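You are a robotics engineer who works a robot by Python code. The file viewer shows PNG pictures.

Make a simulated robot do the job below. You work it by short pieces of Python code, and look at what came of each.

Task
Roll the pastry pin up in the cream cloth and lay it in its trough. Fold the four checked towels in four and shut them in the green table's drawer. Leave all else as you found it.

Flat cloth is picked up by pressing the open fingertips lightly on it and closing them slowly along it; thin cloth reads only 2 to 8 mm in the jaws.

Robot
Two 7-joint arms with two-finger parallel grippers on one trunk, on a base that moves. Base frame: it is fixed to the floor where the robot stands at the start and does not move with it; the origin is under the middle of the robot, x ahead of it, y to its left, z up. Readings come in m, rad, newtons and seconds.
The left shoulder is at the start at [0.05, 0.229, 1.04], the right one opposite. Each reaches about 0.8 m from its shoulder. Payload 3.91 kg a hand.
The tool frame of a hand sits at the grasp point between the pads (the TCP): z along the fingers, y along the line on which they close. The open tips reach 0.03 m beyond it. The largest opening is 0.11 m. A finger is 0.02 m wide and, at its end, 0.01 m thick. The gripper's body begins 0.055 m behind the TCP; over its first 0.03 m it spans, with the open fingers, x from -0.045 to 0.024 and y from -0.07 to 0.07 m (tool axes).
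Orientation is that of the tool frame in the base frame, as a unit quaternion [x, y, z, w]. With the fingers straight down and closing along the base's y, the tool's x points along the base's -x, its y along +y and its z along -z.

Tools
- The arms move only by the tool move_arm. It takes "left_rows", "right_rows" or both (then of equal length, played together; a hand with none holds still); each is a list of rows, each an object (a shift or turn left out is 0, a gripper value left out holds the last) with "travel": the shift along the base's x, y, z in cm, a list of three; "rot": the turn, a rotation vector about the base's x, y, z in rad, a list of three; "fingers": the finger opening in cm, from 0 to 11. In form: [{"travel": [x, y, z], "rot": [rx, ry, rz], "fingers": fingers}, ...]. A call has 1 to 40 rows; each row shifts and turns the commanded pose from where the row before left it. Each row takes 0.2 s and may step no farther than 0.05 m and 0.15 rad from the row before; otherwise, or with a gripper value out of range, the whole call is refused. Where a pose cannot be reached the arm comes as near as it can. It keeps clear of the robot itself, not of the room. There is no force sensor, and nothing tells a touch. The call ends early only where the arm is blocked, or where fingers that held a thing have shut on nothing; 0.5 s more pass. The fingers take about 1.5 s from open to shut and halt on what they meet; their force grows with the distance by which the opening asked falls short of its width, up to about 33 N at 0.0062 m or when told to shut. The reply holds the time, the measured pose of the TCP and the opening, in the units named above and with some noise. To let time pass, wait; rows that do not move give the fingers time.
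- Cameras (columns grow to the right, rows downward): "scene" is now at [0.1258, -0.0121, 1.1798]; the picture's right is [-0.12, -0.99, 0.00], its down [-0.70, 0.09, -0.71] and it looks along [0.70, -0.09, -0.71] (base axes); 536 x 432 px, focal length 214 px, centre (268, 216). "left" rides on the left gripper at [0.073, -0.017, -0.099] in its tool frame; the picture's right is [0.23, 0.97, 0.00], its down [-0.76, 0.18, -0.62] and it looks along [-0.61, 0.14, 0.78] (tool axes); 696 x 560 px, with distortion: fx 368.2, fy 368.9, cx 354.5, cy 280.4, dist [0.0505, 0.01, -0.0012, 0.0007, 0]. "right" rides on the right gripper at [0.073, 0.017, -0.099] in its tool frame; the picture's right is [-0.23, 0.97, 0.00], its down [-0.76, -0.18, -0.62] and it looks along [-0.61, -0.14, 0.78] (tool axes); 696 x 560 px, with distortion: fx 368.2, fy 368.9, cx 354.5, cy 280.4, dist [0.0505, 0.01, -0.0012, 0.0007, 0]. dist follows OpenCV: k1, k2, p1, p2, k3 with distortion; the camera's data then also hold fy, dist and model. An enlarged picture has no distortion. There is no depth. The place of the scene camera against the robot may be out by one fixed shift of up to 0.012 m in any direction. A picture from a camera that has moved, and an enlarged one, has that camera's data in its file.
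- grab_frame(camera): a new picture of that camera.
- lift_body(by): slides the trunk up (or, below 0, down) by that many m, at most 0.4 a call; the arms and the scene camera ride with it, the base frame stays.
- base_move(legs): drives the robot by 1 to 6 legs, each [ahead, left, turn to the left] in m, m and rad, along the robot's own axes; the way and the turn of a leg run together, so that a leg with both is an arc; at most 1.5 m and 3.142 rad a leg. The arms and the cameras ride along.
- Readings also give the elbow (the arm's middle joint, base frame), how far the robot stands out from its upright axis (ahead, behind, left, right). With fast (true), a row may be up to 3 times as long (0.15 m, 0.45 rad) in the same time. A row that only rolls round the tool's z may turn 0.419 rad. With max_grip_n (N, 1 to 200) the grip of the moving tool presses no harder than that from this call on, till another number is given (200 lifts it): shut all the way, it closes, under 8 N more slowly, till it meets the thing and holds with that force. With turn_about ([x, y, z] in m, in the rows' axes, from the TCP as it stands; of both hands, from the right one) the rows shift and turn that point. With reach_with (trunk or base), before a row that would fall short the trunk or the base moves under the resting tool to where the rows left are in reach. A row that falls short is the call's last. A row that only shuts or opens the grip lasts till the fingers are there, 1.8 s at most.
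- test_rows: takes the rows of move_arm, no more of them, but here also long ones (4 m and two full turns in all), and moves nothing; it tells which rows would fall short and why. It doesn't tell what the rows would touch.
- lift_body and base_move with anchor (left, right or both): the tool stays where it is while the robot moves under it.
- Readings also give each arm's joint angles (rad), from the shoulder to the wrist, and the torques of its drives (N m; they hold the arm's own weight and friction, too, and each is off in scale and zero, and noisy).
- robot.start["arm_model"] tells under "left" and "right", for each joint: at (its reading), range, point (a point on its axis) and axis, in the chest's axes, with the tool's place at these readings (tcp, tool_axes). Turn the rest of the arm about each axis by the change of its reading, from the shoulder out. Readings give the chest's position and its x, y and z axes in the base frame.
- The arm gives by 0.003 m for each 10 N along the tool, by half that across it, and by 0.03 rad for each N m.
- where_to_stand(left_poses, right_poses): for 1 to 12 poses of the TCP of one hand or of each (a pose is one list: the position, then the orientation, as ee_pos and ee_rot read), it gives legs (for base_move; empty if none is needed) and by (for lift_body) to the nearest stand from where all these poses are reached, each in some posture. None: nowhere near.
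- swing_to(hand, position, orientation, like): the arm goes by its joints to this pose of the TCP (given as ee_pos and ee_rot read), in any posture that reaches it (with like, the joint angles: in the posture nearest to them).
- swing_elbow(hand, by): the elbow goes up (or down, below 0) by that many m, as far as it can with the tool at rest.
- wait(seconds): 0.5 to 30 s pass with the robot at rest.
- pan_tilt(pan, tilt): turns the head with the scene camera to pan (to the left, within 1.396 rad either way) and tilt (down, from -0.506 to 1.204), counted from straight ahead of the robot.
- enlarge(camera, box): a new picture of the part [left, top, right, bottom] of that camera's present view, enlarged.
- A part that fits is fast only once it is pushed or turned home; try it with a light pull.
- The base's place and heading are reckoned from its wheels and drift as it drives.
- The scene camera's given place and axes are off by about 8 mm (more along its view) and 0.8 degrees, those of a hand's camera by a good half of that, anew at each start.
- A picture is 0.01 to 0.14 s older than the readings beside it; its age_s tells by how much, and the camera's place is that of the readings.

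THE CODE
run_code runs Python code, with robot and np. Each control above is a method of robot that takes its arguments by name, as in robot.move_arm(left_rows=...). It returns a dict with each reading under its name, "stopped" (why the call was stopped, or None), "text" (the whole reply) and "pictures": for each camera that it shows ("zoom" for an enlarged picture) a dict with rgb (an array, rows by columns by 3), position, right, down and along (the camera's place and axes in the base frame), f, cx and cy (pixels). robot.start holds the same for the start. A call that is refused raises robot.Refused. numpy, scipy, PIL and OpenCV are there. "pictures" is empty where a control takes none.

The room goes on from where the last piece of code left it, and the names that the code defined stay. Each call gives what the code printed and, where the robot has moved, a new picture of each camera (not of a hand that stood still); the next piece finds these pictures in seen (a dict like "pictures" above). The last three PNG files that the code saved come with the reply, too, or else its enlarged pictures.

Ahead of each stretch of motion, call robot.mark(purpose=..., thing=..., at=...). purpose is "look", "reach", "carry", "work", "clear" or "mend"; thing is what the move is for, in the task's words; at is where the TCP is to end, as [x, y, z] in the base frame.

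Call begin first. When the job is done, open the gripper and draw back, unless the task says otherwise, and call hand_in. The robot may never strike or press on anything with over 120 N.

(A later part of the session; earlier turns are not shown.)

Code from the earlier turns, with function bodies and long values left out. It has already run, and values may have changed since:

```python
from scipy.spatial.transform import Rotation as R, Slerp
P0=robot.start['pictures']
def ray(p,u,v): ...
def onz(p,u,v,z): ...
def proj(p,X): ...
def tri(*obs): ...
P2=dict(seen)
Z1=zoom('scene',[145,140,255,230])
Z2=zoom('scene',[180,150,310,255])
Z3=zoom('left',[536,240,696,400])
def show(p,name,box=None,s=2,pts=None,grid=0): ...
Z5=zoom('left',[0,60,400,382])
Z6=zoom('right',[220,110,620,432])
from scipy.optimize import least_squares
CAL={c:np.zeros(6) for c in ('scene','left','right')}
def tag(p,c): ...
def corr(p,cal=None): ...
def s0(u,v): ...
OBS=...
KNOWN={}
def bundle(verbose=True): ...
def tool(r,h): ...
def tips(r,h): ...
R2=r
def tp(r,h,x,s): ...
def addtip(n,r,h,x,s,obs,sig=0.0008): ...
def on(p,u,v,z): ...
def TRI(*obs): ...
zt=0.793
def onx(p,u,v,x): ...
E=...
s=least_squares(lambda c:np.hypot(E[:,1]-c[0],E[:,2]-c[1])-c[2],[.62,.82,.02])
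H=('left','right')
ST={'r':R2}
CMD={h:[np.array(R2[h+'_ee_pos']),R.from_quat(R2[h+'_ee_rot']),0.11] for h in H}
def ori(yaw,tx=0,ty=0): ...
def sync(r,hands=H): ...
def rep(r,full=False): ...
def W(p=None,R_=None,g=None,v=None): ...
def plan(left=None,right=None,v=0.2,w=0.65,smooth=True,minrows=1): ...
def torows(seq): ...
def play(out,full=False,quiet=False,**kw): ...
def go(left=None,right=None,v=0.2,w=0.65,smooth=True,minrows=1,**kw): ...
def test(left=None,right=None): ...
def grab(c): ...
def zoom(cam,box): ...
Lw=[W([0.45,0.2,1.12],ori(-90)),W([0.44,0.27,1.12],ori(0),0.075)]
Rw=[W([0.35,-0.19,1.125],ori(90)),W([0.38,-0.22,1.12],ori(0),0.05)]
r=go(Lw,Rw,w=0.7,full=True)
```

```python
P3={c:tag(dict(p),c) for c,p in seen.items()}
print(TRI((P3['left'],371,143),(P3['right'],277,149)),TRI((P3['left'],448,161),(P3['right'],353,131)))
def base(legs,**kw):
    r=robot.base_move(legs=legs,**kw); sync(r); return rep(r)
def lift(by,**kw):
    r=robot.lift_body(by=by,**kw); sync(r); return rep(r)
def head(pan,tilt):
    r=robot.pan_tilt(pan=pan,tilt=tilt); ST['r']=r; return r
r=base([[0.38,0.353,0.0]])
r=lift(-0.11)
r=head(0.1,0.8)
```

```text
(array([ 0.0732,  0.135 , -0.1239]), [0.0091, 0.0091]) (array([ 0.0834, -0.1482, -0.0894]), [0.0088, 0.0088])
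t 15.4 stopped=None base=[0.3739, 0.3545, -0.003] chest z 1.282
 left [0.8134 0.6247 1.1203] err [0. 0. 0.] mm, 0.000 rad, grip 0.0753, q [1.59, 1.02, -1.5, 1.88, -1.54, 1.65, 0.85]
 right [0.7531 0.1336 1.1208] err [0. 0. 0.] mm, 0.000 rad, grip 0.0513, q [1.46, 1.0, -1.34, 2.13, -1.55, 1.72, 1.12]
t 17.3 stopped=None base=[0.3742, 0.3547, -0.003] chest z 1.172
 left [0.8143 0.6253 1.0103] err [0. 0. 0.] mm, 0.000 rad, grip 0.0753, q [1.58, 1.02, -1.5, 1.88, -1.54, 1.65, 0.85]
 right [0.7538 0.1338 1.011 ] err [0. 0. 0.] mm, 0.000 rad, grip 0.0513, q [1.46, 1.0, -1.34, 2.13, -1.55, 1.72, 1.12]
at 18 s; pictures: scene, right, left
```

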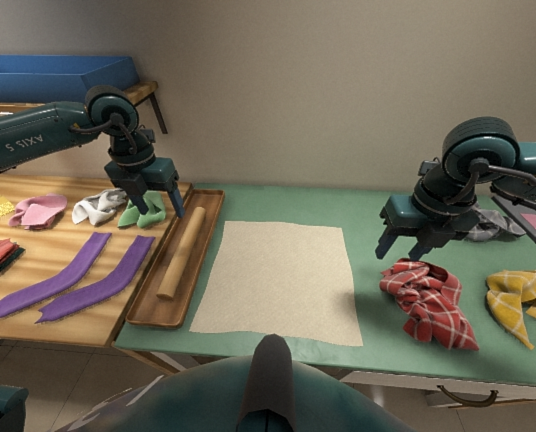

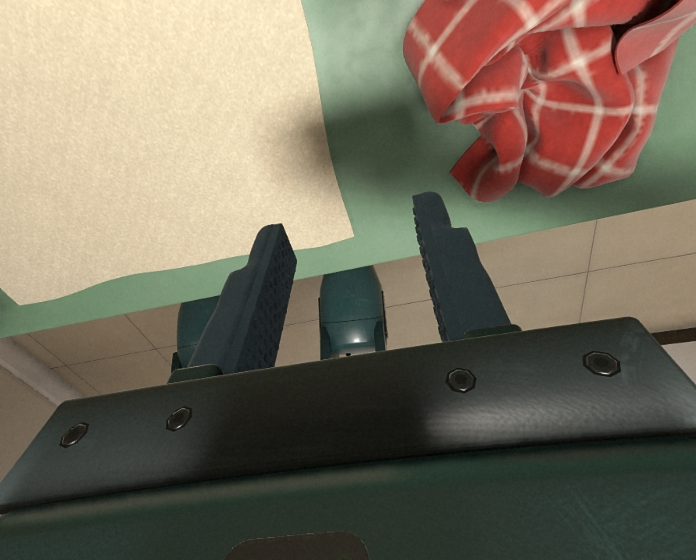

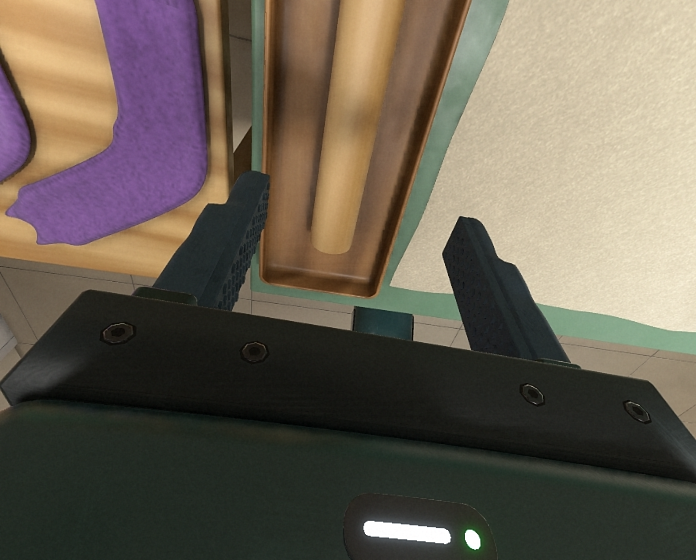

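```python
def snap():
    return {c:tag(dict(p),c) for c,p in seen.items() if c in CAL}
P4=snap(); R4=ST['r']
Z7=zoom('scene',[110,180,380,398-1])
show(P4['left'],'a.png',box=[240,180,460,320],s=4,grid=20)
show(P4['right'],'b.png',box=[0,150,480,340],s=2,grid=20)
show(Z7,'c.png',s=2,grid=20)
```

```text
at 18 s; pictures: a.png, b.png, c.png
```

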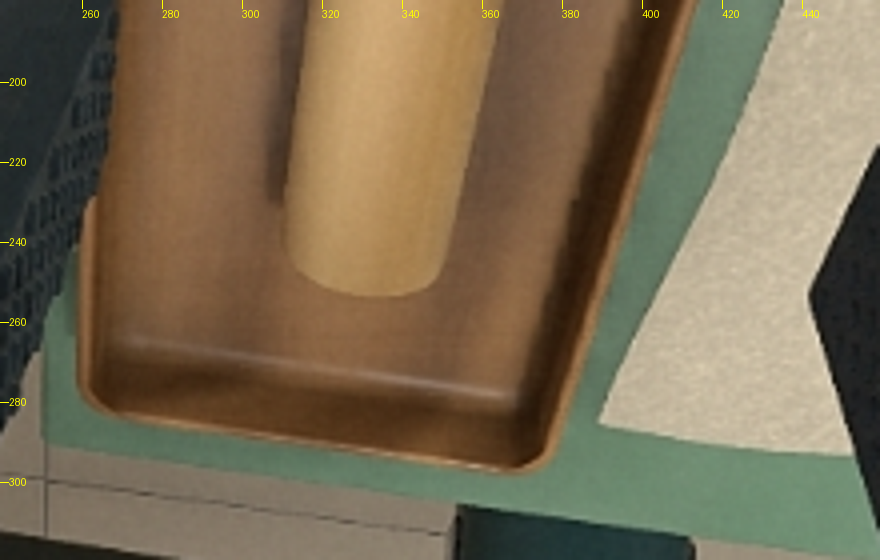

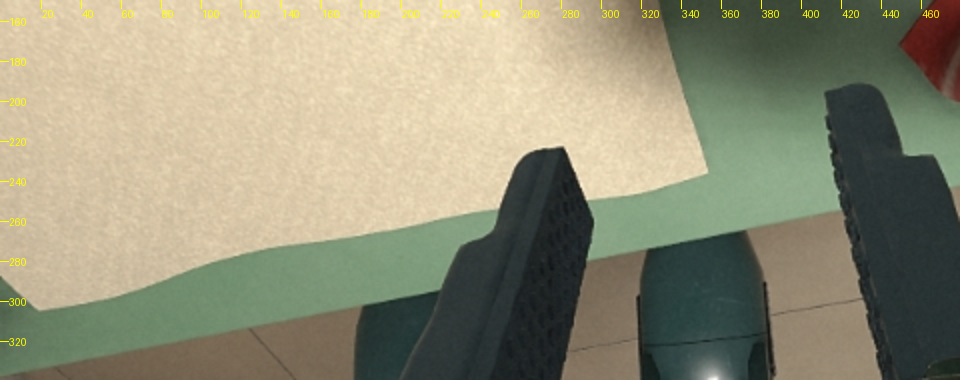

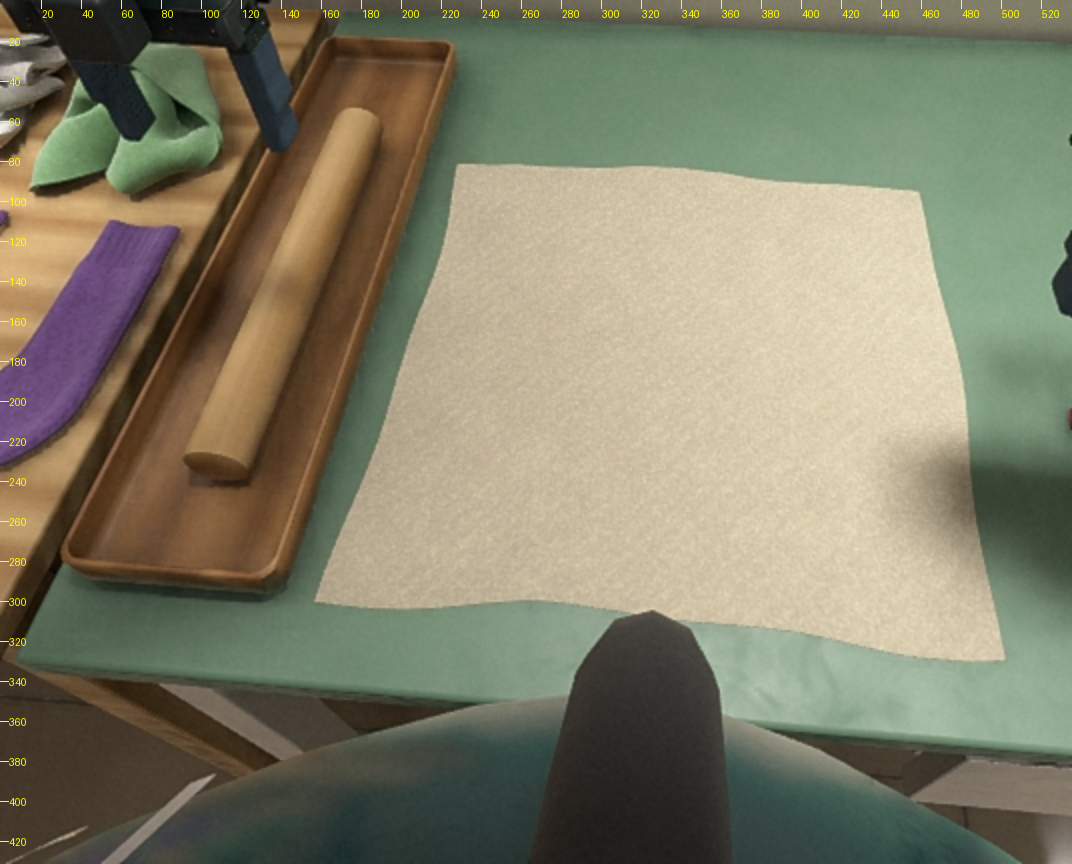

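```python
OBS['cFL2']=[(Z7,156,299.5),(P4['left'],389,285),(P4['right'],18,304.5)]
OBS['cFR2']=[(Z7,501,328.5),(P4['right'],353,236)]
OBS['tFL2']=[(Z7,8,330),(P4['left'],250,289)]
PT=bundle()
ZT=0.793
print('cloth',[on(Z7,u,v,ZT+.002).round(3) for u,v in [(156,299.5),(501,328.5),(458,95),(227,81),(280,82),(340,83),(400,90)]])
print('pin',[on(Z7,u,v,0.8167).round(3) for u,v in [(107,232),(178,62)]],[on(P4['left'],u,v,0.8167).round(3) for u,v in [(331,243),(352,120),(373,0)]])
print('trough',[on(Z7,u,v,ZT+.027).round(3) for u,v in [(28,283),(138,288),(228,19),(160,17)]])
```

```text
scene [ 0.0106 -0.0041 -0.01    0.0029 -0.002  -0.0021]
left [-0.0029  0.003  -0.0034 -0.0044 -0.0084  0.0029]
right [ 0.0019 -0.0012 -0.0017  0.0039  0.0019 -0.0034]
hL [ 0.6121 -0.0375  0.6896] [(0, -1), (0, 0), (0, -1), (1, 0)]
hR [ 0.6137 -0.1559  0.6911] [(0, -1), (0, 0), (0, -2), (0, 0)]
dBL [0.6056 0.1785 0.6215] [(-1, -1), (0, 1), (0, -2), (-2, -1)]
ytip [ 0.688  -0.2063  0.7915] [(0, 0), (0, 1), (1, -1), (0, 0)]
cFR [0.6475 0.1598 0.7967] [(0, 0), (-1, 0), (-1, 0)]
cFL [0.6375 0.5415 0.7961] [(0, 1), (1, 2), (0, 1), (0, 0)]
floorG [ 7.153e-01 -4.740e-02 -3.000e-04] [(-1, 1), (1, -1), (2, 2), (-1, -1), (-1, 1)]
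floorH [7.009e-01 4.056e-01 1.000e-04] [(0, 1), (1, -1), (-4, 0), (1, 0)]
floorI [ 2.752e-01 -5.107e-01  1.000e-04] [(0, 1), (0, 0), (0, 0)]
rtip [0.6895 0.0658 0.7995] [(-2, -3), (-1, -1), (0, 2), (0, -1)]
pin [0.7007 0.6227 0.8154] [(0, 0), (0, 0)]
L1 [0.4533 0.0721 1.0903] [(2, -1), (-2, -1)]
L2 [0.4732 0.0725 1.0904] [(2, 0)]
L3 [0.4529 0.1827 1.0902] [(0, -3), (1, 0)]
L4 [0.4723 0.1829 1.0901] [(0, 1), (1, 0)]
R1 [ 0.3098 -0.0996  1.0999] [(1, 1)]
R2 [ 0.3297 -0.0997  1.0998] [(1, 2)]
R3 [ 0.3091 -0.2094  1.1004] [(0, 1)]
R4 [ 0.3288 -0.2095  1.1001] [(0, 3)]
cFL2 [0.6316 0.5494 0.788 ] [(0, 1), (0, 1), (0, -1)]
cFR2 [0.6411 0.1612 0.7931] [(1, 0), (-1, 0)]
tFL2 [0.5864 0.7053 0.7823] [(0, 0), (0, 0)]
cloth [array([0.63 , 0.548, 0.795]), array([0.641, 0.163, 0.795]), array([0.981, 0.164, 0.795]), array([0.973, 0.551, 0.795]), array([0.98 , 0.461, 0.795]), array([0.988, 0.359, 0.795]), array([0.982, 0.259, 0.795])]
pin [array([0.692, 0.626, 0.817]), array([0.988, 0.637, 0.817])] [array([0.693, 0.626, 0.817]), array([0.806, 0.631, 0.817]), array([0.877, 0.633, 0.817])]
trough [array([0.626, 0.686, 0.82 ]), array([0.633, 0.562, 0.82 ]), array([1.108, 0.579, 0.82 ]), array([1.1  , 0.708, 0.82 ])]
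at 18 s; pictures: none, as the robot has not moved
```

```python
def grip(left=None,right=None,n=1,**kw):
    a={}
    for h,g in (('left',left),('right',right)):
        if g is not None:
            a[h+'_rows']=[{'fingers':g*100}]+[{}]*(n-1); CMD[h][2]=g
    return rep(robot.move_arm(**a,**kw))
ZT=0.791
robot.mark(purpose='reach', thing='pastry pin', at=[0.840,0.632,0.834])
r=go(left=[W([0.840,0.632,0.89],ori(2),0.066),W([0.840,0.632,0.834],v=0.1)])
r=grip(left=0.0)
```

```text
t 20.4 stopped=None base=[0.3742, 0.3548, -0.003] chest z 1.173
 left [0.8401 0.6319 0.8338] err [ 0.1 -0.1 -0.2] mm, 0.004 rad, grip 0.0667, q [1.28, 0.92, -1.65, 1.64, -1.77, 1.28, 0.8]
 right [0.754  0.1339 1.0106] err [ 0.2  0.1 -0.4] mm, 0.002 rad, grip 0.0513, q [1.46, 1.0, -1.34, 2.13, -1.55, 1.72, 1.12]
 ! left joints allow a turn about the tool's z of: [3.84, -2.269]
t 21.4 stopped=None base=[0.3742, 0.3548, -0.003] chest z 1.173
 left [0.8401 0.632  0.8337] err [ 0.1  0.  -0.3] mm, 0.002 rad, grip 0.0392, q [1.28, 0.92, -1.65, 1.64, -1.77, 1.28, 0.8]
 right [0.7539 0.1339 1.0106] err [ 0.1  0.1 -0.4] mm, 0.002 rad, grip 0.0513, q [1.46, 1.0, -1.34, 2.13, -1.55, 1.72, 1.12]
 ! left joints allow a turn about the tool's z of: [3.84, -2.269]
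at 21 s; pictures: scene, left
```

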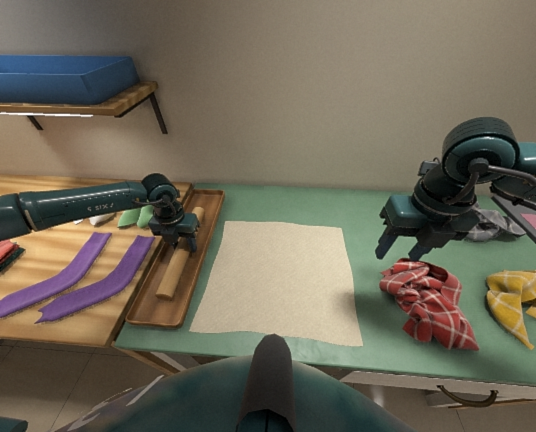

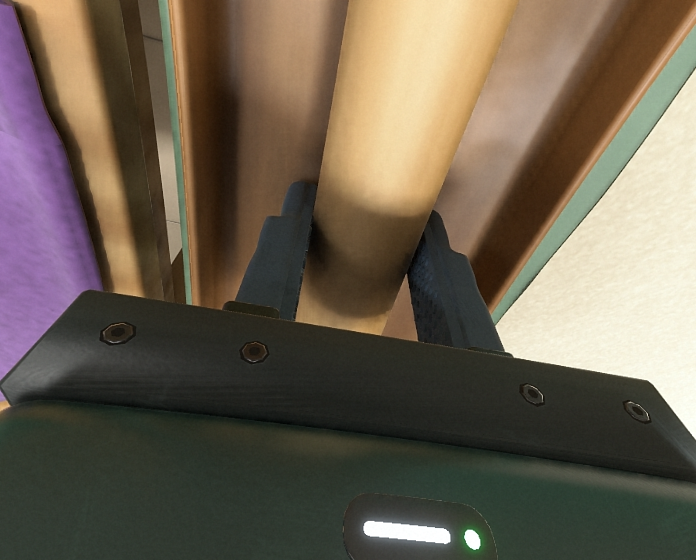

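```python
robot.mark(purpose='carry', thing='pastry pin', at=[0.850,0.357,0.832])
Lw=[W([0.840,0.632,0.885],v=0.15),W([0.843,0.56,0.895],ori(15)),W([0.850,0.357,0.87],ori(91.4)),W([0.850,0.357,0.84],v=0.08)]
r=go(left=Lw,full=True)
for z in (0.833,0.830):
    r=go(left=W([0.850,0.357,z]),v=0.03,full=True)
```

```text
t 25.4 stopped=None base=[0.3742, 0.3548, -0.003] chest z 1.172
 left [0.8502 0.3568 0.8393] err [ 0.2 -0.2 -0.7] mm, 0.005 rad, grip 0.0392, q [1.25, 0.19, -1.58, 1.34, -1.86, 1.44, 2.76]
    tq [15.26, -2.31, 6.15, 0.13, -0.04, 0.02, -0.09] elbow [0.717, 0.6229, 1.0749]
 right [0.7541 0.1339 1.0105] err [ 0.3  0.1 -0.5] mm, 0.002 rad, grip 0.0513, q [1.46, 1.0, -1.34, 2.13, -1.55, 1.72, 1.12]
    tq [9.29, 1.29, 5.91, -0.1, -0.03, 0.03, 0.07] elbow [0.607, -0.125, 1.1559]
 ! left joints allow a turn about the tool's z of: [5.76, -0.175]
t 26.0 stopped=None base=[0.3742, 0.3548, -0.003] chest z 1.172
 left [0.85   0.357  0.8321] err [ 0.   0.  -0.9] mm, 0.004 rad, grip 0.0392, q [1.24, 0.19, -1.58, 1.33, -1.87, 1.42, 2.77]
    tq [15.48, -2.25, 6.17, 0.4, -0.15, -0.02, -0.02] elbow [0.716, 0.622, 1.0721]
 right [0.7541 0.1339 1.0105] err [ 0.3  0.1 -0.5] mm, 0.000 rad, grip 0.0513, q [1.46, 1.0, -1.34, 2.13, -1.55, 1.72, 1.12]
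    tq [9.31, 0.81, 5.76, 0.09, -0.05, 0.07, 0.08] elbow [0.607, -0.125, 1.1559]
 ! left joints allow a turn about the tool's z of: [5.76, -0.175]
t 26.6 stopped=None base=[0.3742, 0.3548, -0.003] chest z 1.172
 left [0.8502 0.357  0.8298] err [ 0.2  0.  -0.2] mm, 0.008 rad, grip 0.0392, q [1.23, 0.19, -1.58, 1.33, -1.87, 1.42, 2.76]
    tq [14.87, -2.33, 5.67, -0.1, -0.09, 0.19, -0.04] elbow [0.7151, 0.6221, 1.0699]
 right [0.754  0.134  1.0106] err [ 0.2  0.2 -0.4] mm, 0.002 rad, grip 0.0513, q [1.46, 1.0, -1.34, 2.13, -1.55, 1.72, 1.12]
    tq [9.15, 0.63, 5.8, -0.05, -0.05, 0.07, 0.08] elbow [0.607, -0.125, 1.1559]
 ! left joints allow a turn about the tool's z of: [5.76, -0.698]
at 27 s; pictures: scene, left
```

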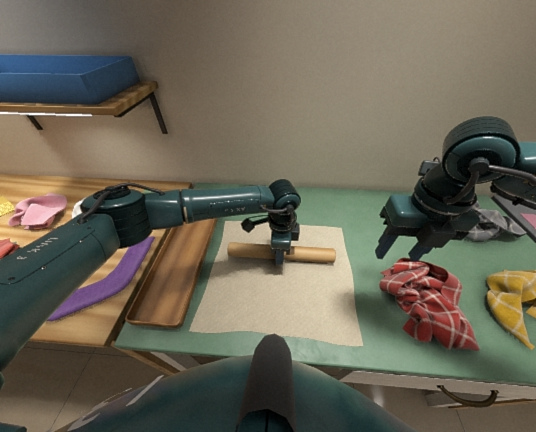

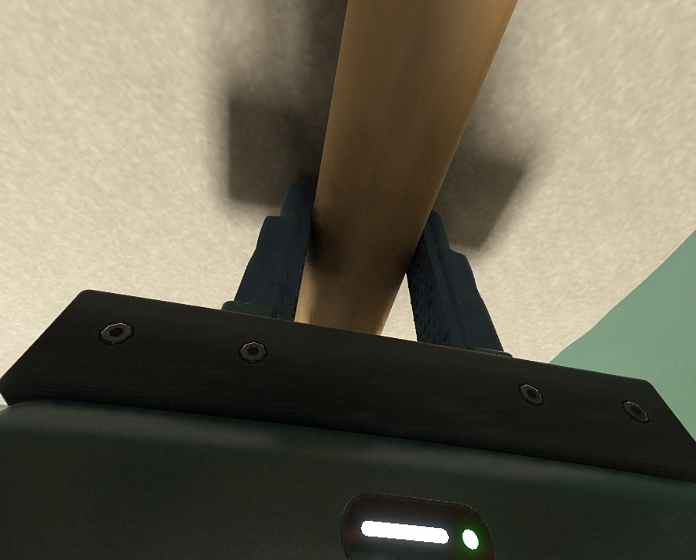

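```python
AM=robot.start['arm_model']
def fk(h,q):
    m=AM[h]; Rm=R.identity(); t=np.zeros(3); pts=[];ax=[]
    for i in range(7):
        p=np.array(m['point'][i]); a=np.array(m['axis'][i]); a/=np.linalg.norm(a)
        pts.append(Rm.apply(p)+t); ax.append(Rm.apply(a))
        Ri=R.from_rotvec(a*(q[i]-m['at'][i])); t=t+Rm.apply(p-Ri.apply(p)); Rm=Rm*Ri
    return Rm.apply(m['tcp'])+t, Rm*R.from_matrix(np.array(m['tool_axes']).T), np.array(pts), np.array(ax)
def chest(r=None):
    r=r or ST['r']; return np.array(r['chest position']),R.from_matrix(np.array(r['chest axes']).T)
def ik(h,p,Rm,q0=None,ch=None,elbow_w=0.0):
    cp,cR=ch or chest(); q0=np.array(ST['r'][h+'_joint angles'] if q0 is None else q0)
    pt=cR.inv().apply(np.array(p)-cp); Rt=cR.inv()*Rm
    lo,hi=np.array(AM[h]['range']).T; lo=lo+.05; hi=hi-.05
    def res(q):
        a,b,_,_=fk(h,q); return np.r_[(a-pt)*100,(b*Rt.inv()).as_rotvec()*20,(q-q0)*0.05]
    s=least_squares(res,np.clip(q0,lo+1e-3,hi-1e-3),bounds=(lo,hi))
    a,b,pts,_=fk(h,s.x)
    return s.x, float(np.linalg.norm(a-pt)), float((b*Rt.inv()).magnitude()), cR.apply(pts[3])+cp
def ikp(h,poses,q0=None,ch=None):
    for p,Rm in poses:
        q0,e,er,el=ik(h,p,Rm,q0,ch); print(h,np.round(p,3),q0.round(2),'err %.3f %.2f'%(e,er),'elbow',el.round(2))
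    return q0
ikp('left',[([0.965,0.467,0.822],ori(91)),([0.82,0.467,0.85],ori(91,30)),([0.85,0.45,0.835],ori(91,-35)),([0.66,0.45,0.835],ori(91,35)),([0.7,0.45,0.835],ori(91,-35))])
ikp('right',[([0.9,0.247,0.9],ori(-45)),([0.965,0.247,0.822],ori(-89)),([0.82,0.247,0.85],ori(-89,30)),([0.85,0.26,0.835],ori(-89,-35)),([0.66,0.26,0.835],ori(-89,35)),([0.7,0.26,0.835],ori(-89,-35))])
test([W([0.85,0.357,0.89]),W([0.96,0.467,0.87],ori(91)),W([0.96,0.467,0.82])],[W([0.8,0.15,1.0],ori(-20)),W([0.96,0.247,0.87],ori(-89)),W([0.96,0.247,0.82])]);
```

```text
left [0.965 0.467 0.822] [ 1.26  0.2  -1.52  0.82 -1.79  1.36  2.23] err 0.000 0.00 elbow [0.72 0.63 1.08]
left [0.82  0.467 0.85 ] [ 0.95  0.65 -1.42  2.02 -2.62  1.46  2.95] err 0.000 0.00 elbow [0.64 0.75 1.02]
left [0.85  0.45  0.835] [ 1.09  0.12 -1.17  0.78 -1.78  1.96  2.23] err 0.000 0.00 elbow [0.7  0.6  1.04]
left [0.66  0.45  0.835] [ 0.58  0.66 -1.32  2.39 -2.81  1.73  2.95] err 0.019 0.21 elbow [0.57 0.76 0.96]
left [0.7   0.45  0.835] [ 0.8   0.43 -1.12  1.64 -1.7   1.96  2.74] err 0.000 0.00 elbow [0.64 0.7  0.98]
right [0.9   0.247 0.9  ] [ 1.33  0.42 -1.45  1.37 -1.79  1.54  1.72] err 0.000 0.00 elbow [0.71 0.02 1.1 ]
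right [0.965 0.247 0.822] [ 1.23  0.18 -1.45  0.81 -1.85  1.39  2.18] err 0.000 0.00 elbow [0.72 0.09 1.07]
right [0.82  0.247 0.85 ] [ 0.98  0.63 -1.45  2.01 -2.61  1.45  2.94] err 0.000 0.00 elbow [ 0.64 -0.04  1.03]
right [0.85  0.26  0.835] [ 1.09  0.11 -1.17  0.77 -1.79  1.96  2.19] err 0.000 0.00 elbow [0.7  0.11 1.04]
right [0.66  0.26  0.835] [ 0.62  0.65 -1.36  2.39 -2.81  1.74  2.95] err 0.018 0.20 elbow [ 0.58 -0.05  0.96]
right [0.7   0.26  0.835] [ 0.8   0.43 -1.12  1.64 -1.7   1.96  2.7 ] err 0.000 0.00 elbow [0.64 0.01 0.98]
every row is in reach
at 27 s; pictures: scene
```

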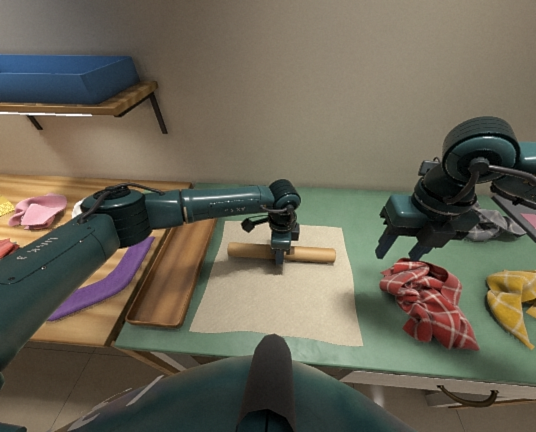

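```python
robot.mark(purpose='clear', thing='pastry pin', at=[0.850,0.357,0.88])
r=grip(left=0.06)
robot.mark(purpose='reach', thing='cream cloth, far edge', at=[0.957,0.467,0.822])
r=go([W([0.85,0.357,0.885]),W([0.94,0.45,0.885],ori(91.4),0.04),W([0.957,0.467,0.84])],
     [W([0.79,0.15,1.0],ori(-18)),W([0.94,0.23,0.89],ori(-80),0.04),W([0.958,0.247,0.84],ori(-88.6))],full=True)
```

```text
t 27.4 stopped=None base=[0.3742, 0.3548, -0.003] chest z 1.172
 left [0.8503 0.3566 0.8297] err [ 0.3 -0.4 -0.3] mm, 0.005 rad, grip 0.0602, q [1.24, 0.18, -1.58, 1.32, -1.87, 1.42, 2.76]
 right [0.7539 0.1339 1.0105] err [ 0.1  0.1 -0.5] mm, 0.002 rad, grip 0.0513, q [1.46, 1.0, -1.34, 2.13, -1.55, 1.72, 1.12]
 ! left joints allow a turn about the tool's z of: [5.76, -0.698]
t 30.9 stopped=None base=[0.3742, 0.3547, -0.003] chest z 1.172
 left [0.9566 0.4667 0.8394] err [-0.4 -0.3 -0.6] mm, 0.002 rad, grip 0.0413, q [1.28, 0.25, -1.51, 0.93, -1.79, 1.4, 2.29]
    tq [16.12, -0.2, 4.29, 0.14, -0.11, -0.02, 0.02] elbow [0.718, 0.64, 1.0858]
 right [0.9581 0.2475 0.8396] err [ 0.1  0.5 -0.4] mm, 0.002 rad, grip 0.0394, q [1.25, 0.22, -1.44, 0.91, -1.86, 1.43, 2.23]
    tq [14.46, -0.37, 4.56, 1.49, -0.15, -0.04, 0.0] elbow [0.716, 0.0751, 1.078]
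 ! left joints allow a turn about the tool's z of: [5.236, -0.698] | right joints allow a turn about the tool's z of: [0.698, -5.236]
at 31 s; pictures: scene, right, left
```

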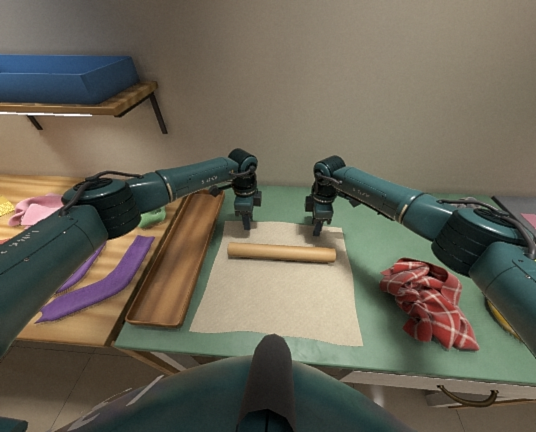

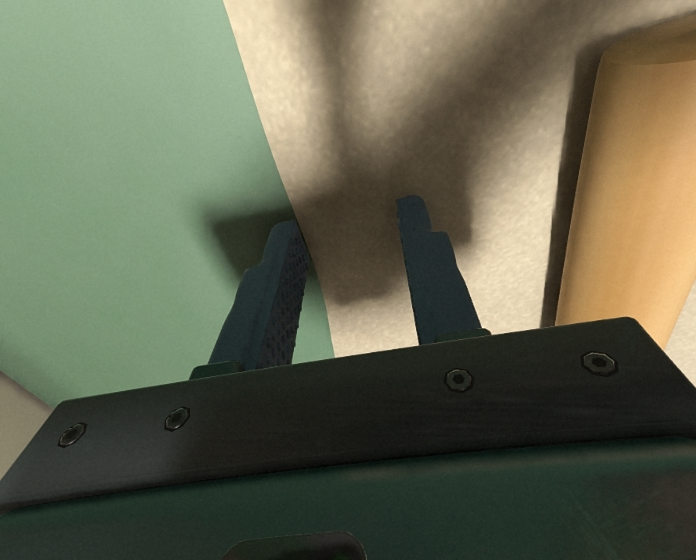

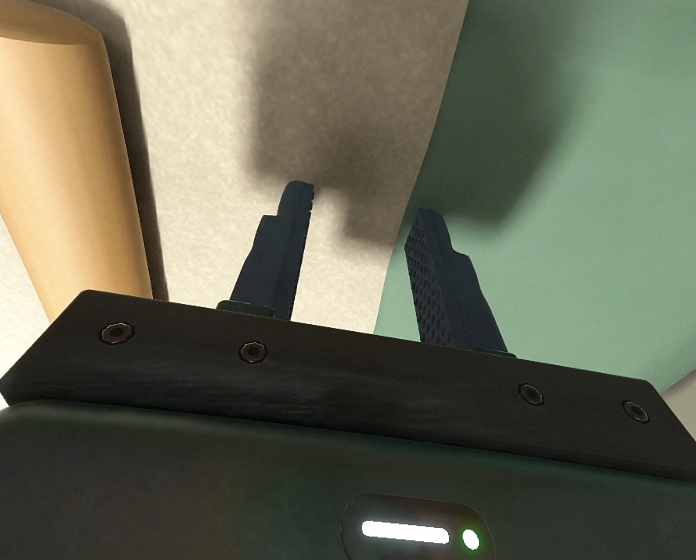

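```python
S=snap()
print([on(S['left'],u,v,0.792).round(4) for u,v in [(434,130),(409,200),(392,250),(376,320)]])
print([on(S['right'],u,v,0.792).round(4) for u,v in [(263,130),(286,195),(318,270),(331,330)]])
print('pin',[on(S['left'],u,v,0.812).round(4) for u,v in [(106,50),(130,180),(20,230)]],[on(S['right'],u,v,0.812).round(4) for u,v in [(598,70),(575,200),(690,280)]])
```

```text
[array([0.9761, 0.5023, 0.792 ]), array([0.9768, 0.4718, 0.792 ]), array([0.9777, 0.4443, 0.792 ]), array([0.9836, 0.3957, 0.792 ])]
[array([0.9837, 0.207 , 0.792 ]), array([0.9835, 0.2339, 0.792 ]), array([0.9804, 0.2752, 0.792 ]), array([0.9841, 0.3175, 0.792 ])]
pin [array([0.8677, 0.5032, 0.812 ]), array([0.8685, 0.4621, 0.812 ]), array([0.8248, 0.4282, 0.812 ])] [array([0.8751, 0.207 , 0.812 ]), array([0.8741, 0.249 , 0.812 ]), array([0.8234, 0.2971, 0.812 ])]
at 31 s; pictures: none, as the robot has not moved
```

```python
r=go(W([0.952,0.467,0.822]),W([0.958,0.247,0.822]),v=0.05,full=True)
def zerr(h,r=None):
    r=r or ST['r']; return r[h+'_ee_pos'][2]-CMD[h][0][2]
for i in range(4):
    a={h:W(CMD[h][0]-[0,0,0.002]) for h in H if zerr(h)<0.0005}
    if not a: break
    r=go(**a,v=0.03,full=True)
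```

```text
t 32.4 stopped=None base=[0.3742, 0.3547, -0.003] chest z 1.172
 left [0.952 0.466 0.826] err [ 0. -1.  4.] mm, 0.008 rad, grip 0.0394, q [1.26, 0.25, -1.52, 0.93, -1.8, 1.36, 2.3]
    tq [12.51, -1.27, 3.13, -0.85, 0.13, 0.14, -0.07] elbow [0.7159, 0.6399, 1.079]
 right [0.958  0.2482 0.8305] err [0.  1.2 8.5] mm, 0.005 rad, grip 0.0394, q [1.24, 0.21, -1.44, 0.87, -1.86, 1.41, 2.2]
    tq [7.96, 0.09, 0.78, 0.66, -0.16, -0.4, 0.09] elbow [0.7161, 0.082, 1.0742]
 ! left joints allow a turn about the tool's z of: [5.236, -0.698] | right joints allow a turn about the tool's z of: [0.873, -5.236]
at 32 s; pictures: scene, right, left
```

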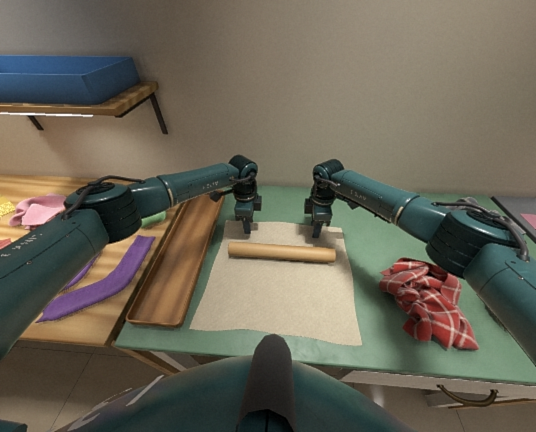

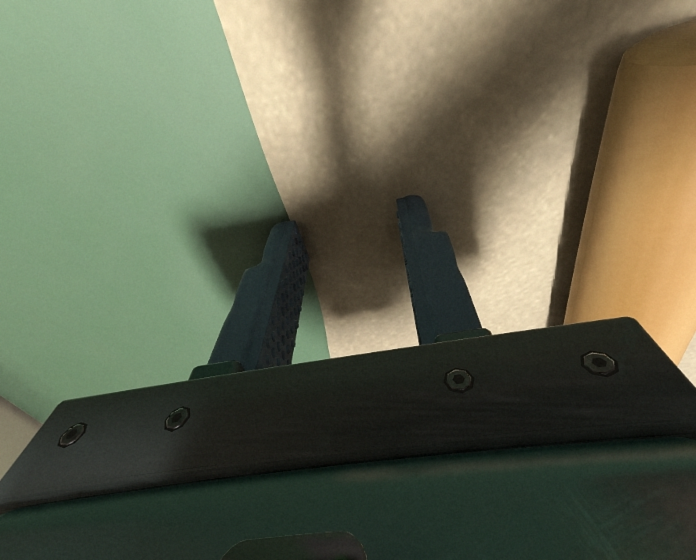

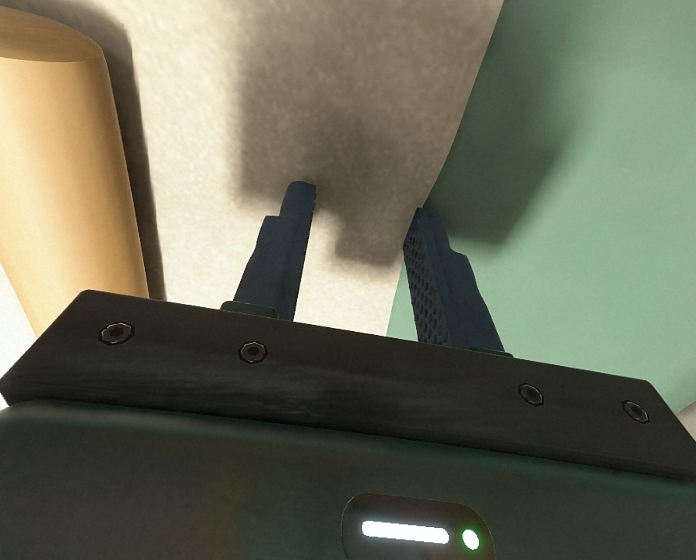

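```python
def closeseq(h,shift=(0,0,0),step=0.005,dz=0.0,n=None):
    p,Rm,g=CMD[h]; seq=[(p.copy(),Rm,g)]
    p=p+[0,0,dz]
    if dz: seq.append((p.copy(),Rm,g))
    n=n or max(1,int(round((g-0.014)/step))); gs=list(np.linspace(g,0.014,n+1)[1:])+[0,0,0,0]
    fr=[(g-x)/(g-0.004) for x in gs[:n]]; fr+=[(fr[-1]+1)/2,1,1,1]
    for x,f in zip(gs,fr): seq.append((p+f*np.array(shift),Rm,x))
    return seq
robot.mark(purpose='work', thing='cream cloth: pinch the edge and fold it over the pastry pin', at=[0.81,0.467,0.85])
r=play({'left':closeseq('left',(-0.016,0,0),dz=0.0028),'right':closeseq('right',(-0.016,0,0),dz=0.0073)},full=True)
```

```text
t 34.6 stopped=None base=[0.3743, 0.3548, -0.003] chest z 1.172
 left [0.9369 0.4658 0.8265] err [ 0.9 -1.2  1.7] mm, 0.006 rad, grip 0.0019, q [1.25, 0.3, -1.53, 1.05, -1.81, 1.37, 2.36]
    tq [13.2, -0.04, 3.86, -0.07, 0.01, 0.22, -0.01] elbow [0.7117, 0.6558, 1.0779]
 right [0.942  0.2474 0.8309] err [0.  0.4 1.6] mm, 0.006 rad, grip 0.0019, q [1.22, 0.27, -1.44, 1.02, -1.87, 1.42, 2.29]
    tq [12.46, 0.19, 3.85, 0.93, 0.09, 0.24, 0.02] elbow [0.7111, 0.0611, 1.071]
 ! left joints allow a turn about the tool's z of: [5.236, -0.698] | right joints allow a turn about the tool's z of: [0.698, -5.236]
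at 35 s; pictures: scene, right, left
```

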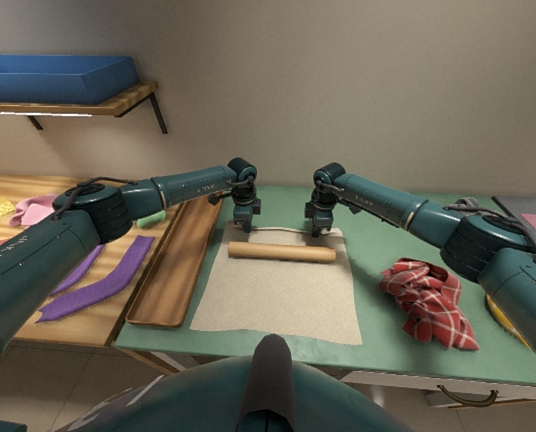

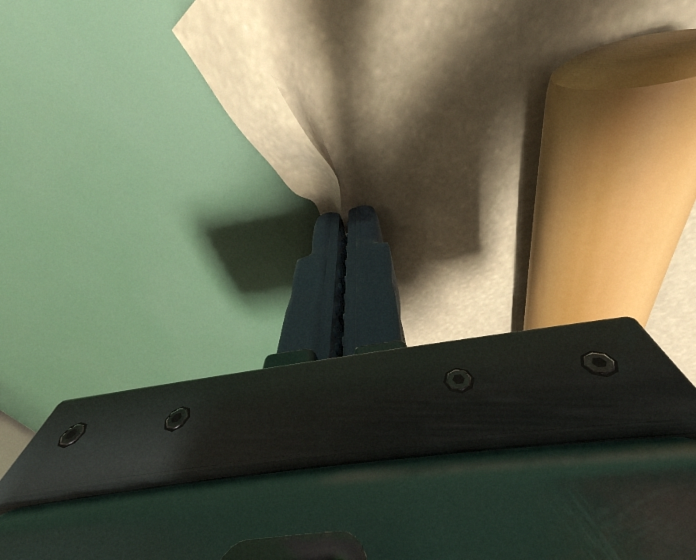

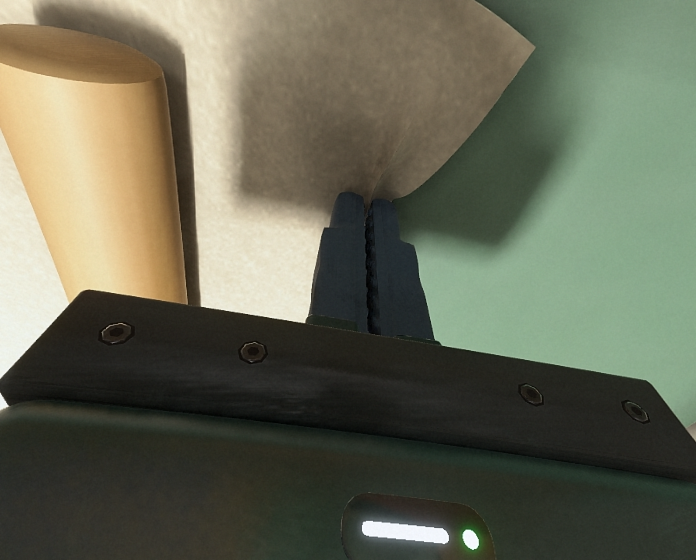

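```python
ZC={'left':0.7963,'right':0.8007}   # told height of the cloth's top for each hand
YAW={'left':91.4,'right':-88.6}
def TW(tip,Rm,g=None,v=None): return W(np.array(tip)-Rm.apply([0,0,0.03]),Rm,g,v)
PINX={'left':0.849,'right':0.854}; YH={'left':0.467,'right':0.247}
arc=[(0.080,0.005,0),(0.062,0.034,3),(0.035,0.050,10),(0.005,0.048,20),(-0.017,0.034,30),(-0.029,0.017,38)]
wp={h:[TW([PINX[h]+dx,YH[h],ZC[h]+0.02+dz],ori(YAW[h],t)) for dx,dz,t in arc] for h in H}
test(wp['left'],wp['right']);
ikp('left',[(w['p'],w['R']) for w in wp['left']]);
```

```text
every row is in reach
left [0.929 0.467 0.851] [ 1.29  0.34 -1.52  1.14 -1.8   1.42  2.41] err 0.000 0.00 elbow [0.71 0.67 1.09]
left [0.909 0.467 0.88 ] [ 1.32  0.43 -1.51  1.36 -1.83  1.45  2.53] err 0.000 0.00 elbow [0.71 0.69 1.1 ]
left [0.879 0.467 0.896] [ 1.32  0.54 -1.52  1.63 -1.95  1.43  2.71] err 0.000 0.00 elbow [0.69 0.72 1.11]
left [0.844 0.467 0.892] [ 1.28  0.62 -1.55  1.9  -2.18  1.41  2.92] err 0.000 0.00 elbow [0.68 0.75 1.1 ]
left [0.817 0.467 0.876] [ 0.98  0.65 -1.38  2.07 -2.57  1.52  2.95] err 0.000 0.00 elbow [0.64 0.76 1.03]
left [0.802 0.467 0.857] [ 0.83  0.67 -1.35  2.13 -2.81  1.5   2.95] err 0.003 0.03 elbow [0.62 0.76 1.  ]
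at 35 s; pictures: scene
```

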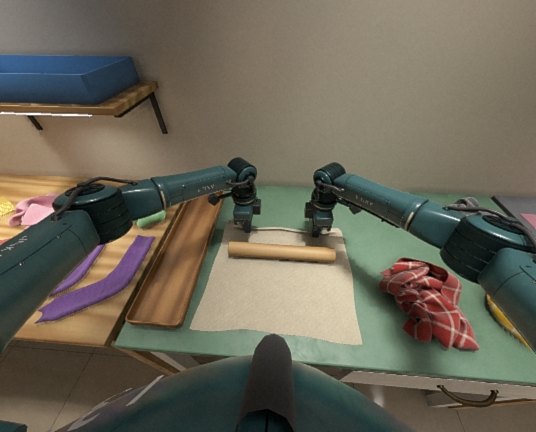

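```python
arc=[(0.080,0.005,0),(0.062,0.034,3),(0.035,0.050,9),(0.005,0.048,17),(-0.017,0.034,26),(-0.029,0.018,32)]
wp={h:[TW([PINX[h]+dx,YH[h],ZC[h]+0.02+dz],ori(YAW[h],t)) for dx,dz,t in arc] for h in H}
r=go(wp['left'],wp['right'],v=0.07,w=0.4,full=True)
Z=zoom('scene',[200,190,370,327])
```

```text
t 38.3 stopped=None base=[0.3742, 0.3548, -0.003] chest z 1.172
 left [0.8041 0.4665 0.8601] err [-0.  -0.5  0.4] mm, 0.005 rad, grip 0.0019, q [0.95, 0.67, -1.44, 2.1, -2.66, 1.49, 3.01]
    tq [10.59, 1.69, 4.64, 0.94, -0.57, 0.32, -0.05] elbow [0.6351, 0.76, 1.0261]
 right [0.8085 0.2477 0.8646] err [-0.6  0.7  0.5] mm, 0.006 rad, grip 0.0019, q [1.05, 0.65, -1.52, 2.09, -2.62, 1.47, 3.01]
    tq [9.43, 2.1, 5.28, 2.41, -0.69, 0.31, 0.1] elbow [0.649, -0.0472, 1.044]
 ! left joints allow a turn about the tool's z of: [6.283, -0.349] | right joints allow a turn about the tool's z of: [0.349, -6.283]
at 38 s; pictures: scene, right, left, 048_zoom.png
```

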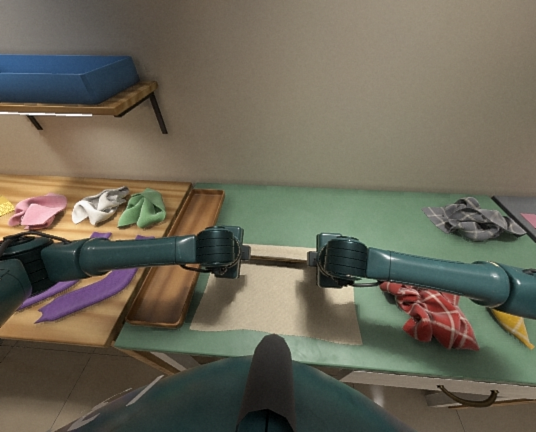

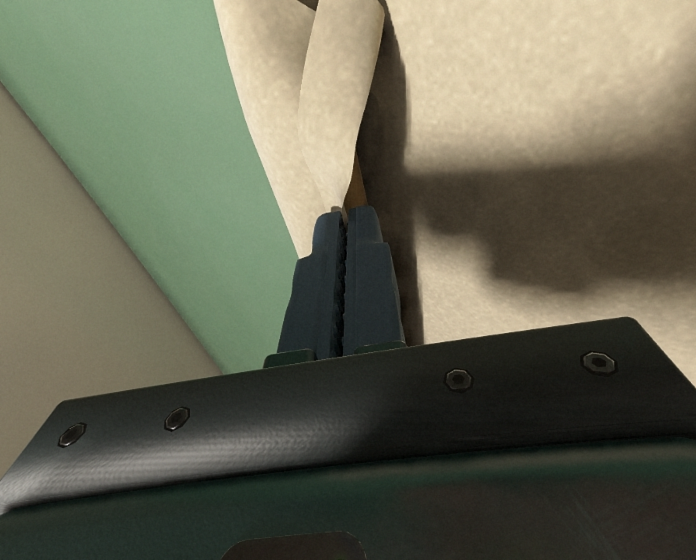

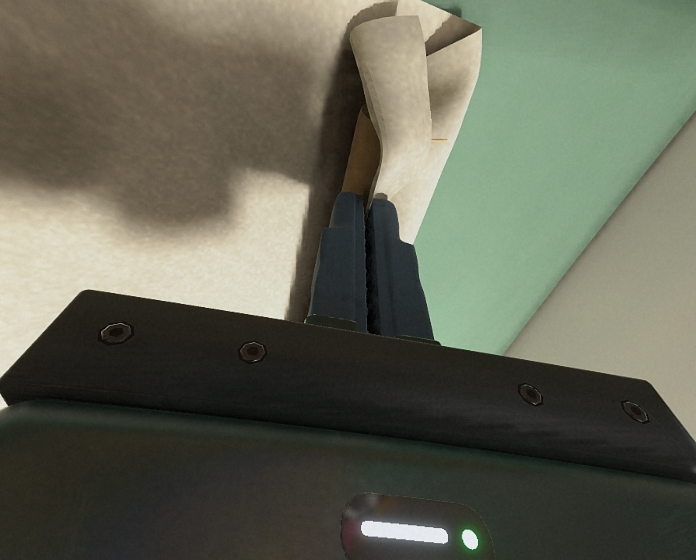

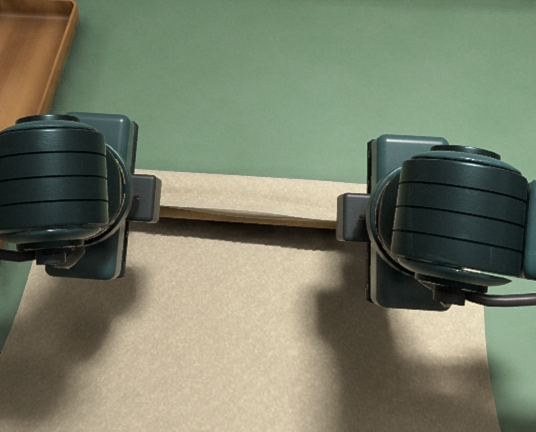

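```python
robot.mark(purpose='clear', thing='cream cloth', at=[0.83,0.455,0.90])
wp={h:[TW([PINX[h]-0.037,YH[h],ZC[h]+0.02+0.014],ori(YAW[h],29),0.02,v=0.04),
       TW([PINX[h]-0.048,YH[h],ZC[h]+0.02+0.040],ori(YAW[h],22),0.03,v=0.08),
       TW([PINX[h]-0.02,YH[h]+(-0.01 if h=='left' else 0.01),ZC[h]+0.02+0.06],ori(YAW[h],0),0.07)] for h in H}
r=go(wp['left'],wp['right'],v=0.1,w=0.5)
Z=zoom('scene',[200,190,370,327])
```

```text
t 41.1 stopped=None base=[0.3742, 0.3548, -0.003] chest z 1.172
 left [0.8288 0.4563 0.9059] err [-0.2 -0.7 -0.4] mm, 0.002 rad, grip 0.0710, q [1.12, 0.5, -1.23, 1.71, -1.95, 1.74, 2.71]
 right [0.8338 0.2578 0.9109] err [-0.2  0.8  0.2] mm, 0.006 rad, grip 0.0707, q [1.2, 0.49, -1.31, 1.69, -1.89, 1.68, 2.67]
 ! left joints allow a turn about the tool's z of: [5.76, -0.349] | right joints allow a turn about the tool's z of: [0.349, -5.585]
at 41 s; pictures: scene, right, left, 051_zoom.png
```

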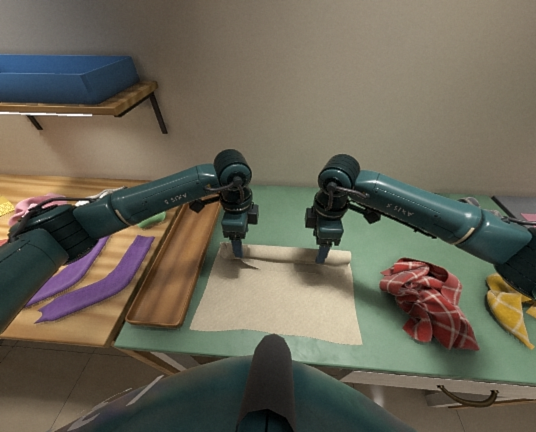

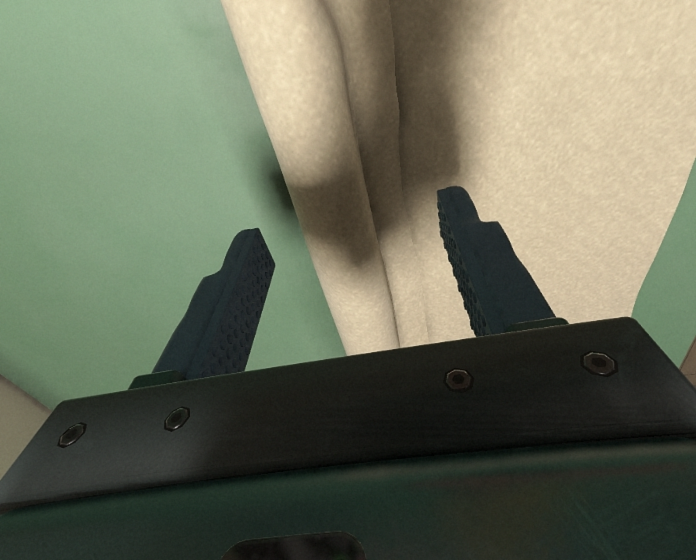

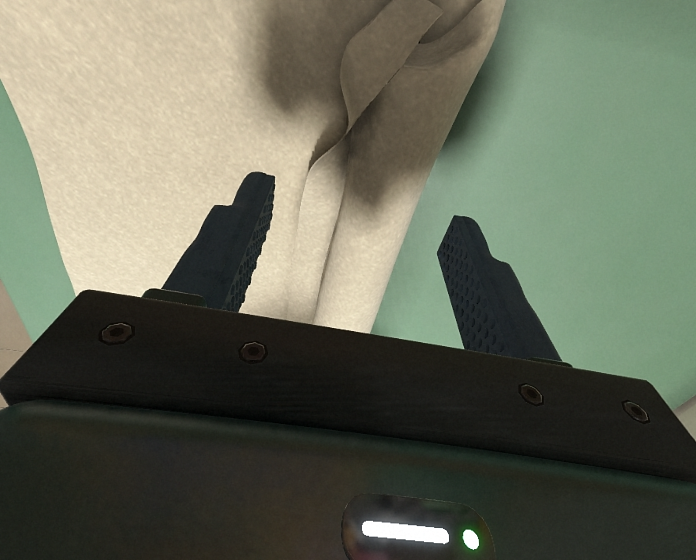

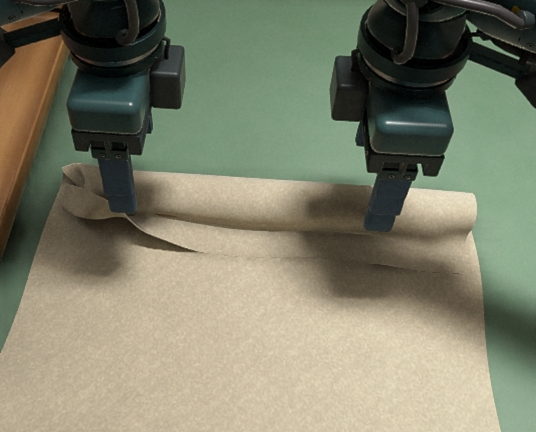

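```python
S=snap()
print('far L',[on(S['left'],u,v,0.819).round(4) for u,v in [(498,35),(443,150),(375,325)]])
print('far R',[on(S['right'],u,v,0.823).round(4) for u,v in [(245,65),(290,190),(345,350)]])
print('crease L',[on(S['left'],u,v,0.815).round(4) for u,v in [(347,160),(332,240),(316,320)]])
print('crease R',[on(S['right'],u,v,0.819).round(4) for u,v in [(346,80),(366,190),(396,330)]])
print('flap R',[on(S['right'],u,v,0.802).round(4) for u,v in [(395,70),(400,170),(426,320)]])
```

```text
far L [array([0.8703, 0.5239, 0.819 ]), array([0.867 , 0.4741, 0.819 ]), array([0.8687, 0.3429, 0.819 ])]
far R [array([0.8692, 0.2006, 0.823 ]), array([0.8677, 0.2594, 0.823 ]), array([0.8658, 0.3916, 0.823 ])]
crease L [array([0.8206, 0.4557, 0.815 ]), array([0.8232, 0.4045, 0.815 ]), array([0.8261, 0.3331, 0.815 ])]
crease R [array([0.8273, 0.2151, 0.819 ]), array([0.8276, 0.2691, 0.819 ]), array([0.8252, 0.3818, 0.819 ])]
flap R [array([0.8038, 0.2186, 0.802 ]), array([0.8071, 0.2687, 0.802 ]), array([0.8015, 0.3929, 0.802 ])]
at 41 s; pictures: none, as the robot has not moved
```

```python
robot.mark(purpose='work', thing='roll the pastry pin up in the cream cloth', at=[0.75,0.45,0.865])
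YH={'left':0.447,'right':0.267}; SG={'left':1,'right':-1}
wp={h:[W([0.875,YH[h],ZC[h]+0.092],ori(SG[h]*85),0.035),W([0.892,YH[h],ZC[h]+0.069],ori(SG[h]*82),0.026,v=0.08),W([0.885,YH[h],ZC[h]+0.068],v=0.04),W([0.847,YH[h],ZC[h]+0.068],ori(SG[h]*78),v=0.04)] for h in H}
r=go(wp['left'],wp['right'],v=0.1,w=0.5,full=True)
```

```text
t 43.9 stopped=None base=[0.3742, 0.3547, -0.003] chest z 1.172
 left [0.8469 0.4461 0.8672] err [-0.1 -0.9  2.9] mm, 0.006 rad, grip 0.0257, q [1.1, 0.44, -1.29, 1.57, -1.99, 1.63, 2.42]
    tq [10.77, 0.58, 3.82, 0.46, -0.19, 0.22, -0.01] elbow [0.684, 0.6989, 1.046]
 right [0.8467 0.2679 0.871 ] err [-0.3  0.9  2.3] mm, 0.003 rad, grip 0.0257, q [1.17, 0.44, -1.37, 1.57, -1.94, 1.59, 2.45]
    tq [10.99, 1.06, 4.68, 1.51, -0.13, 0.11, 0.05] elbow [0.6911, 0.0111, 1.0619]
 ! left joints allow a turn about the tool's z of: [5.411, -0.873] | right joints allow a turn about the tool's z of: [0.524, -5.411]
at 44 s; pictures: scene, right, left
```

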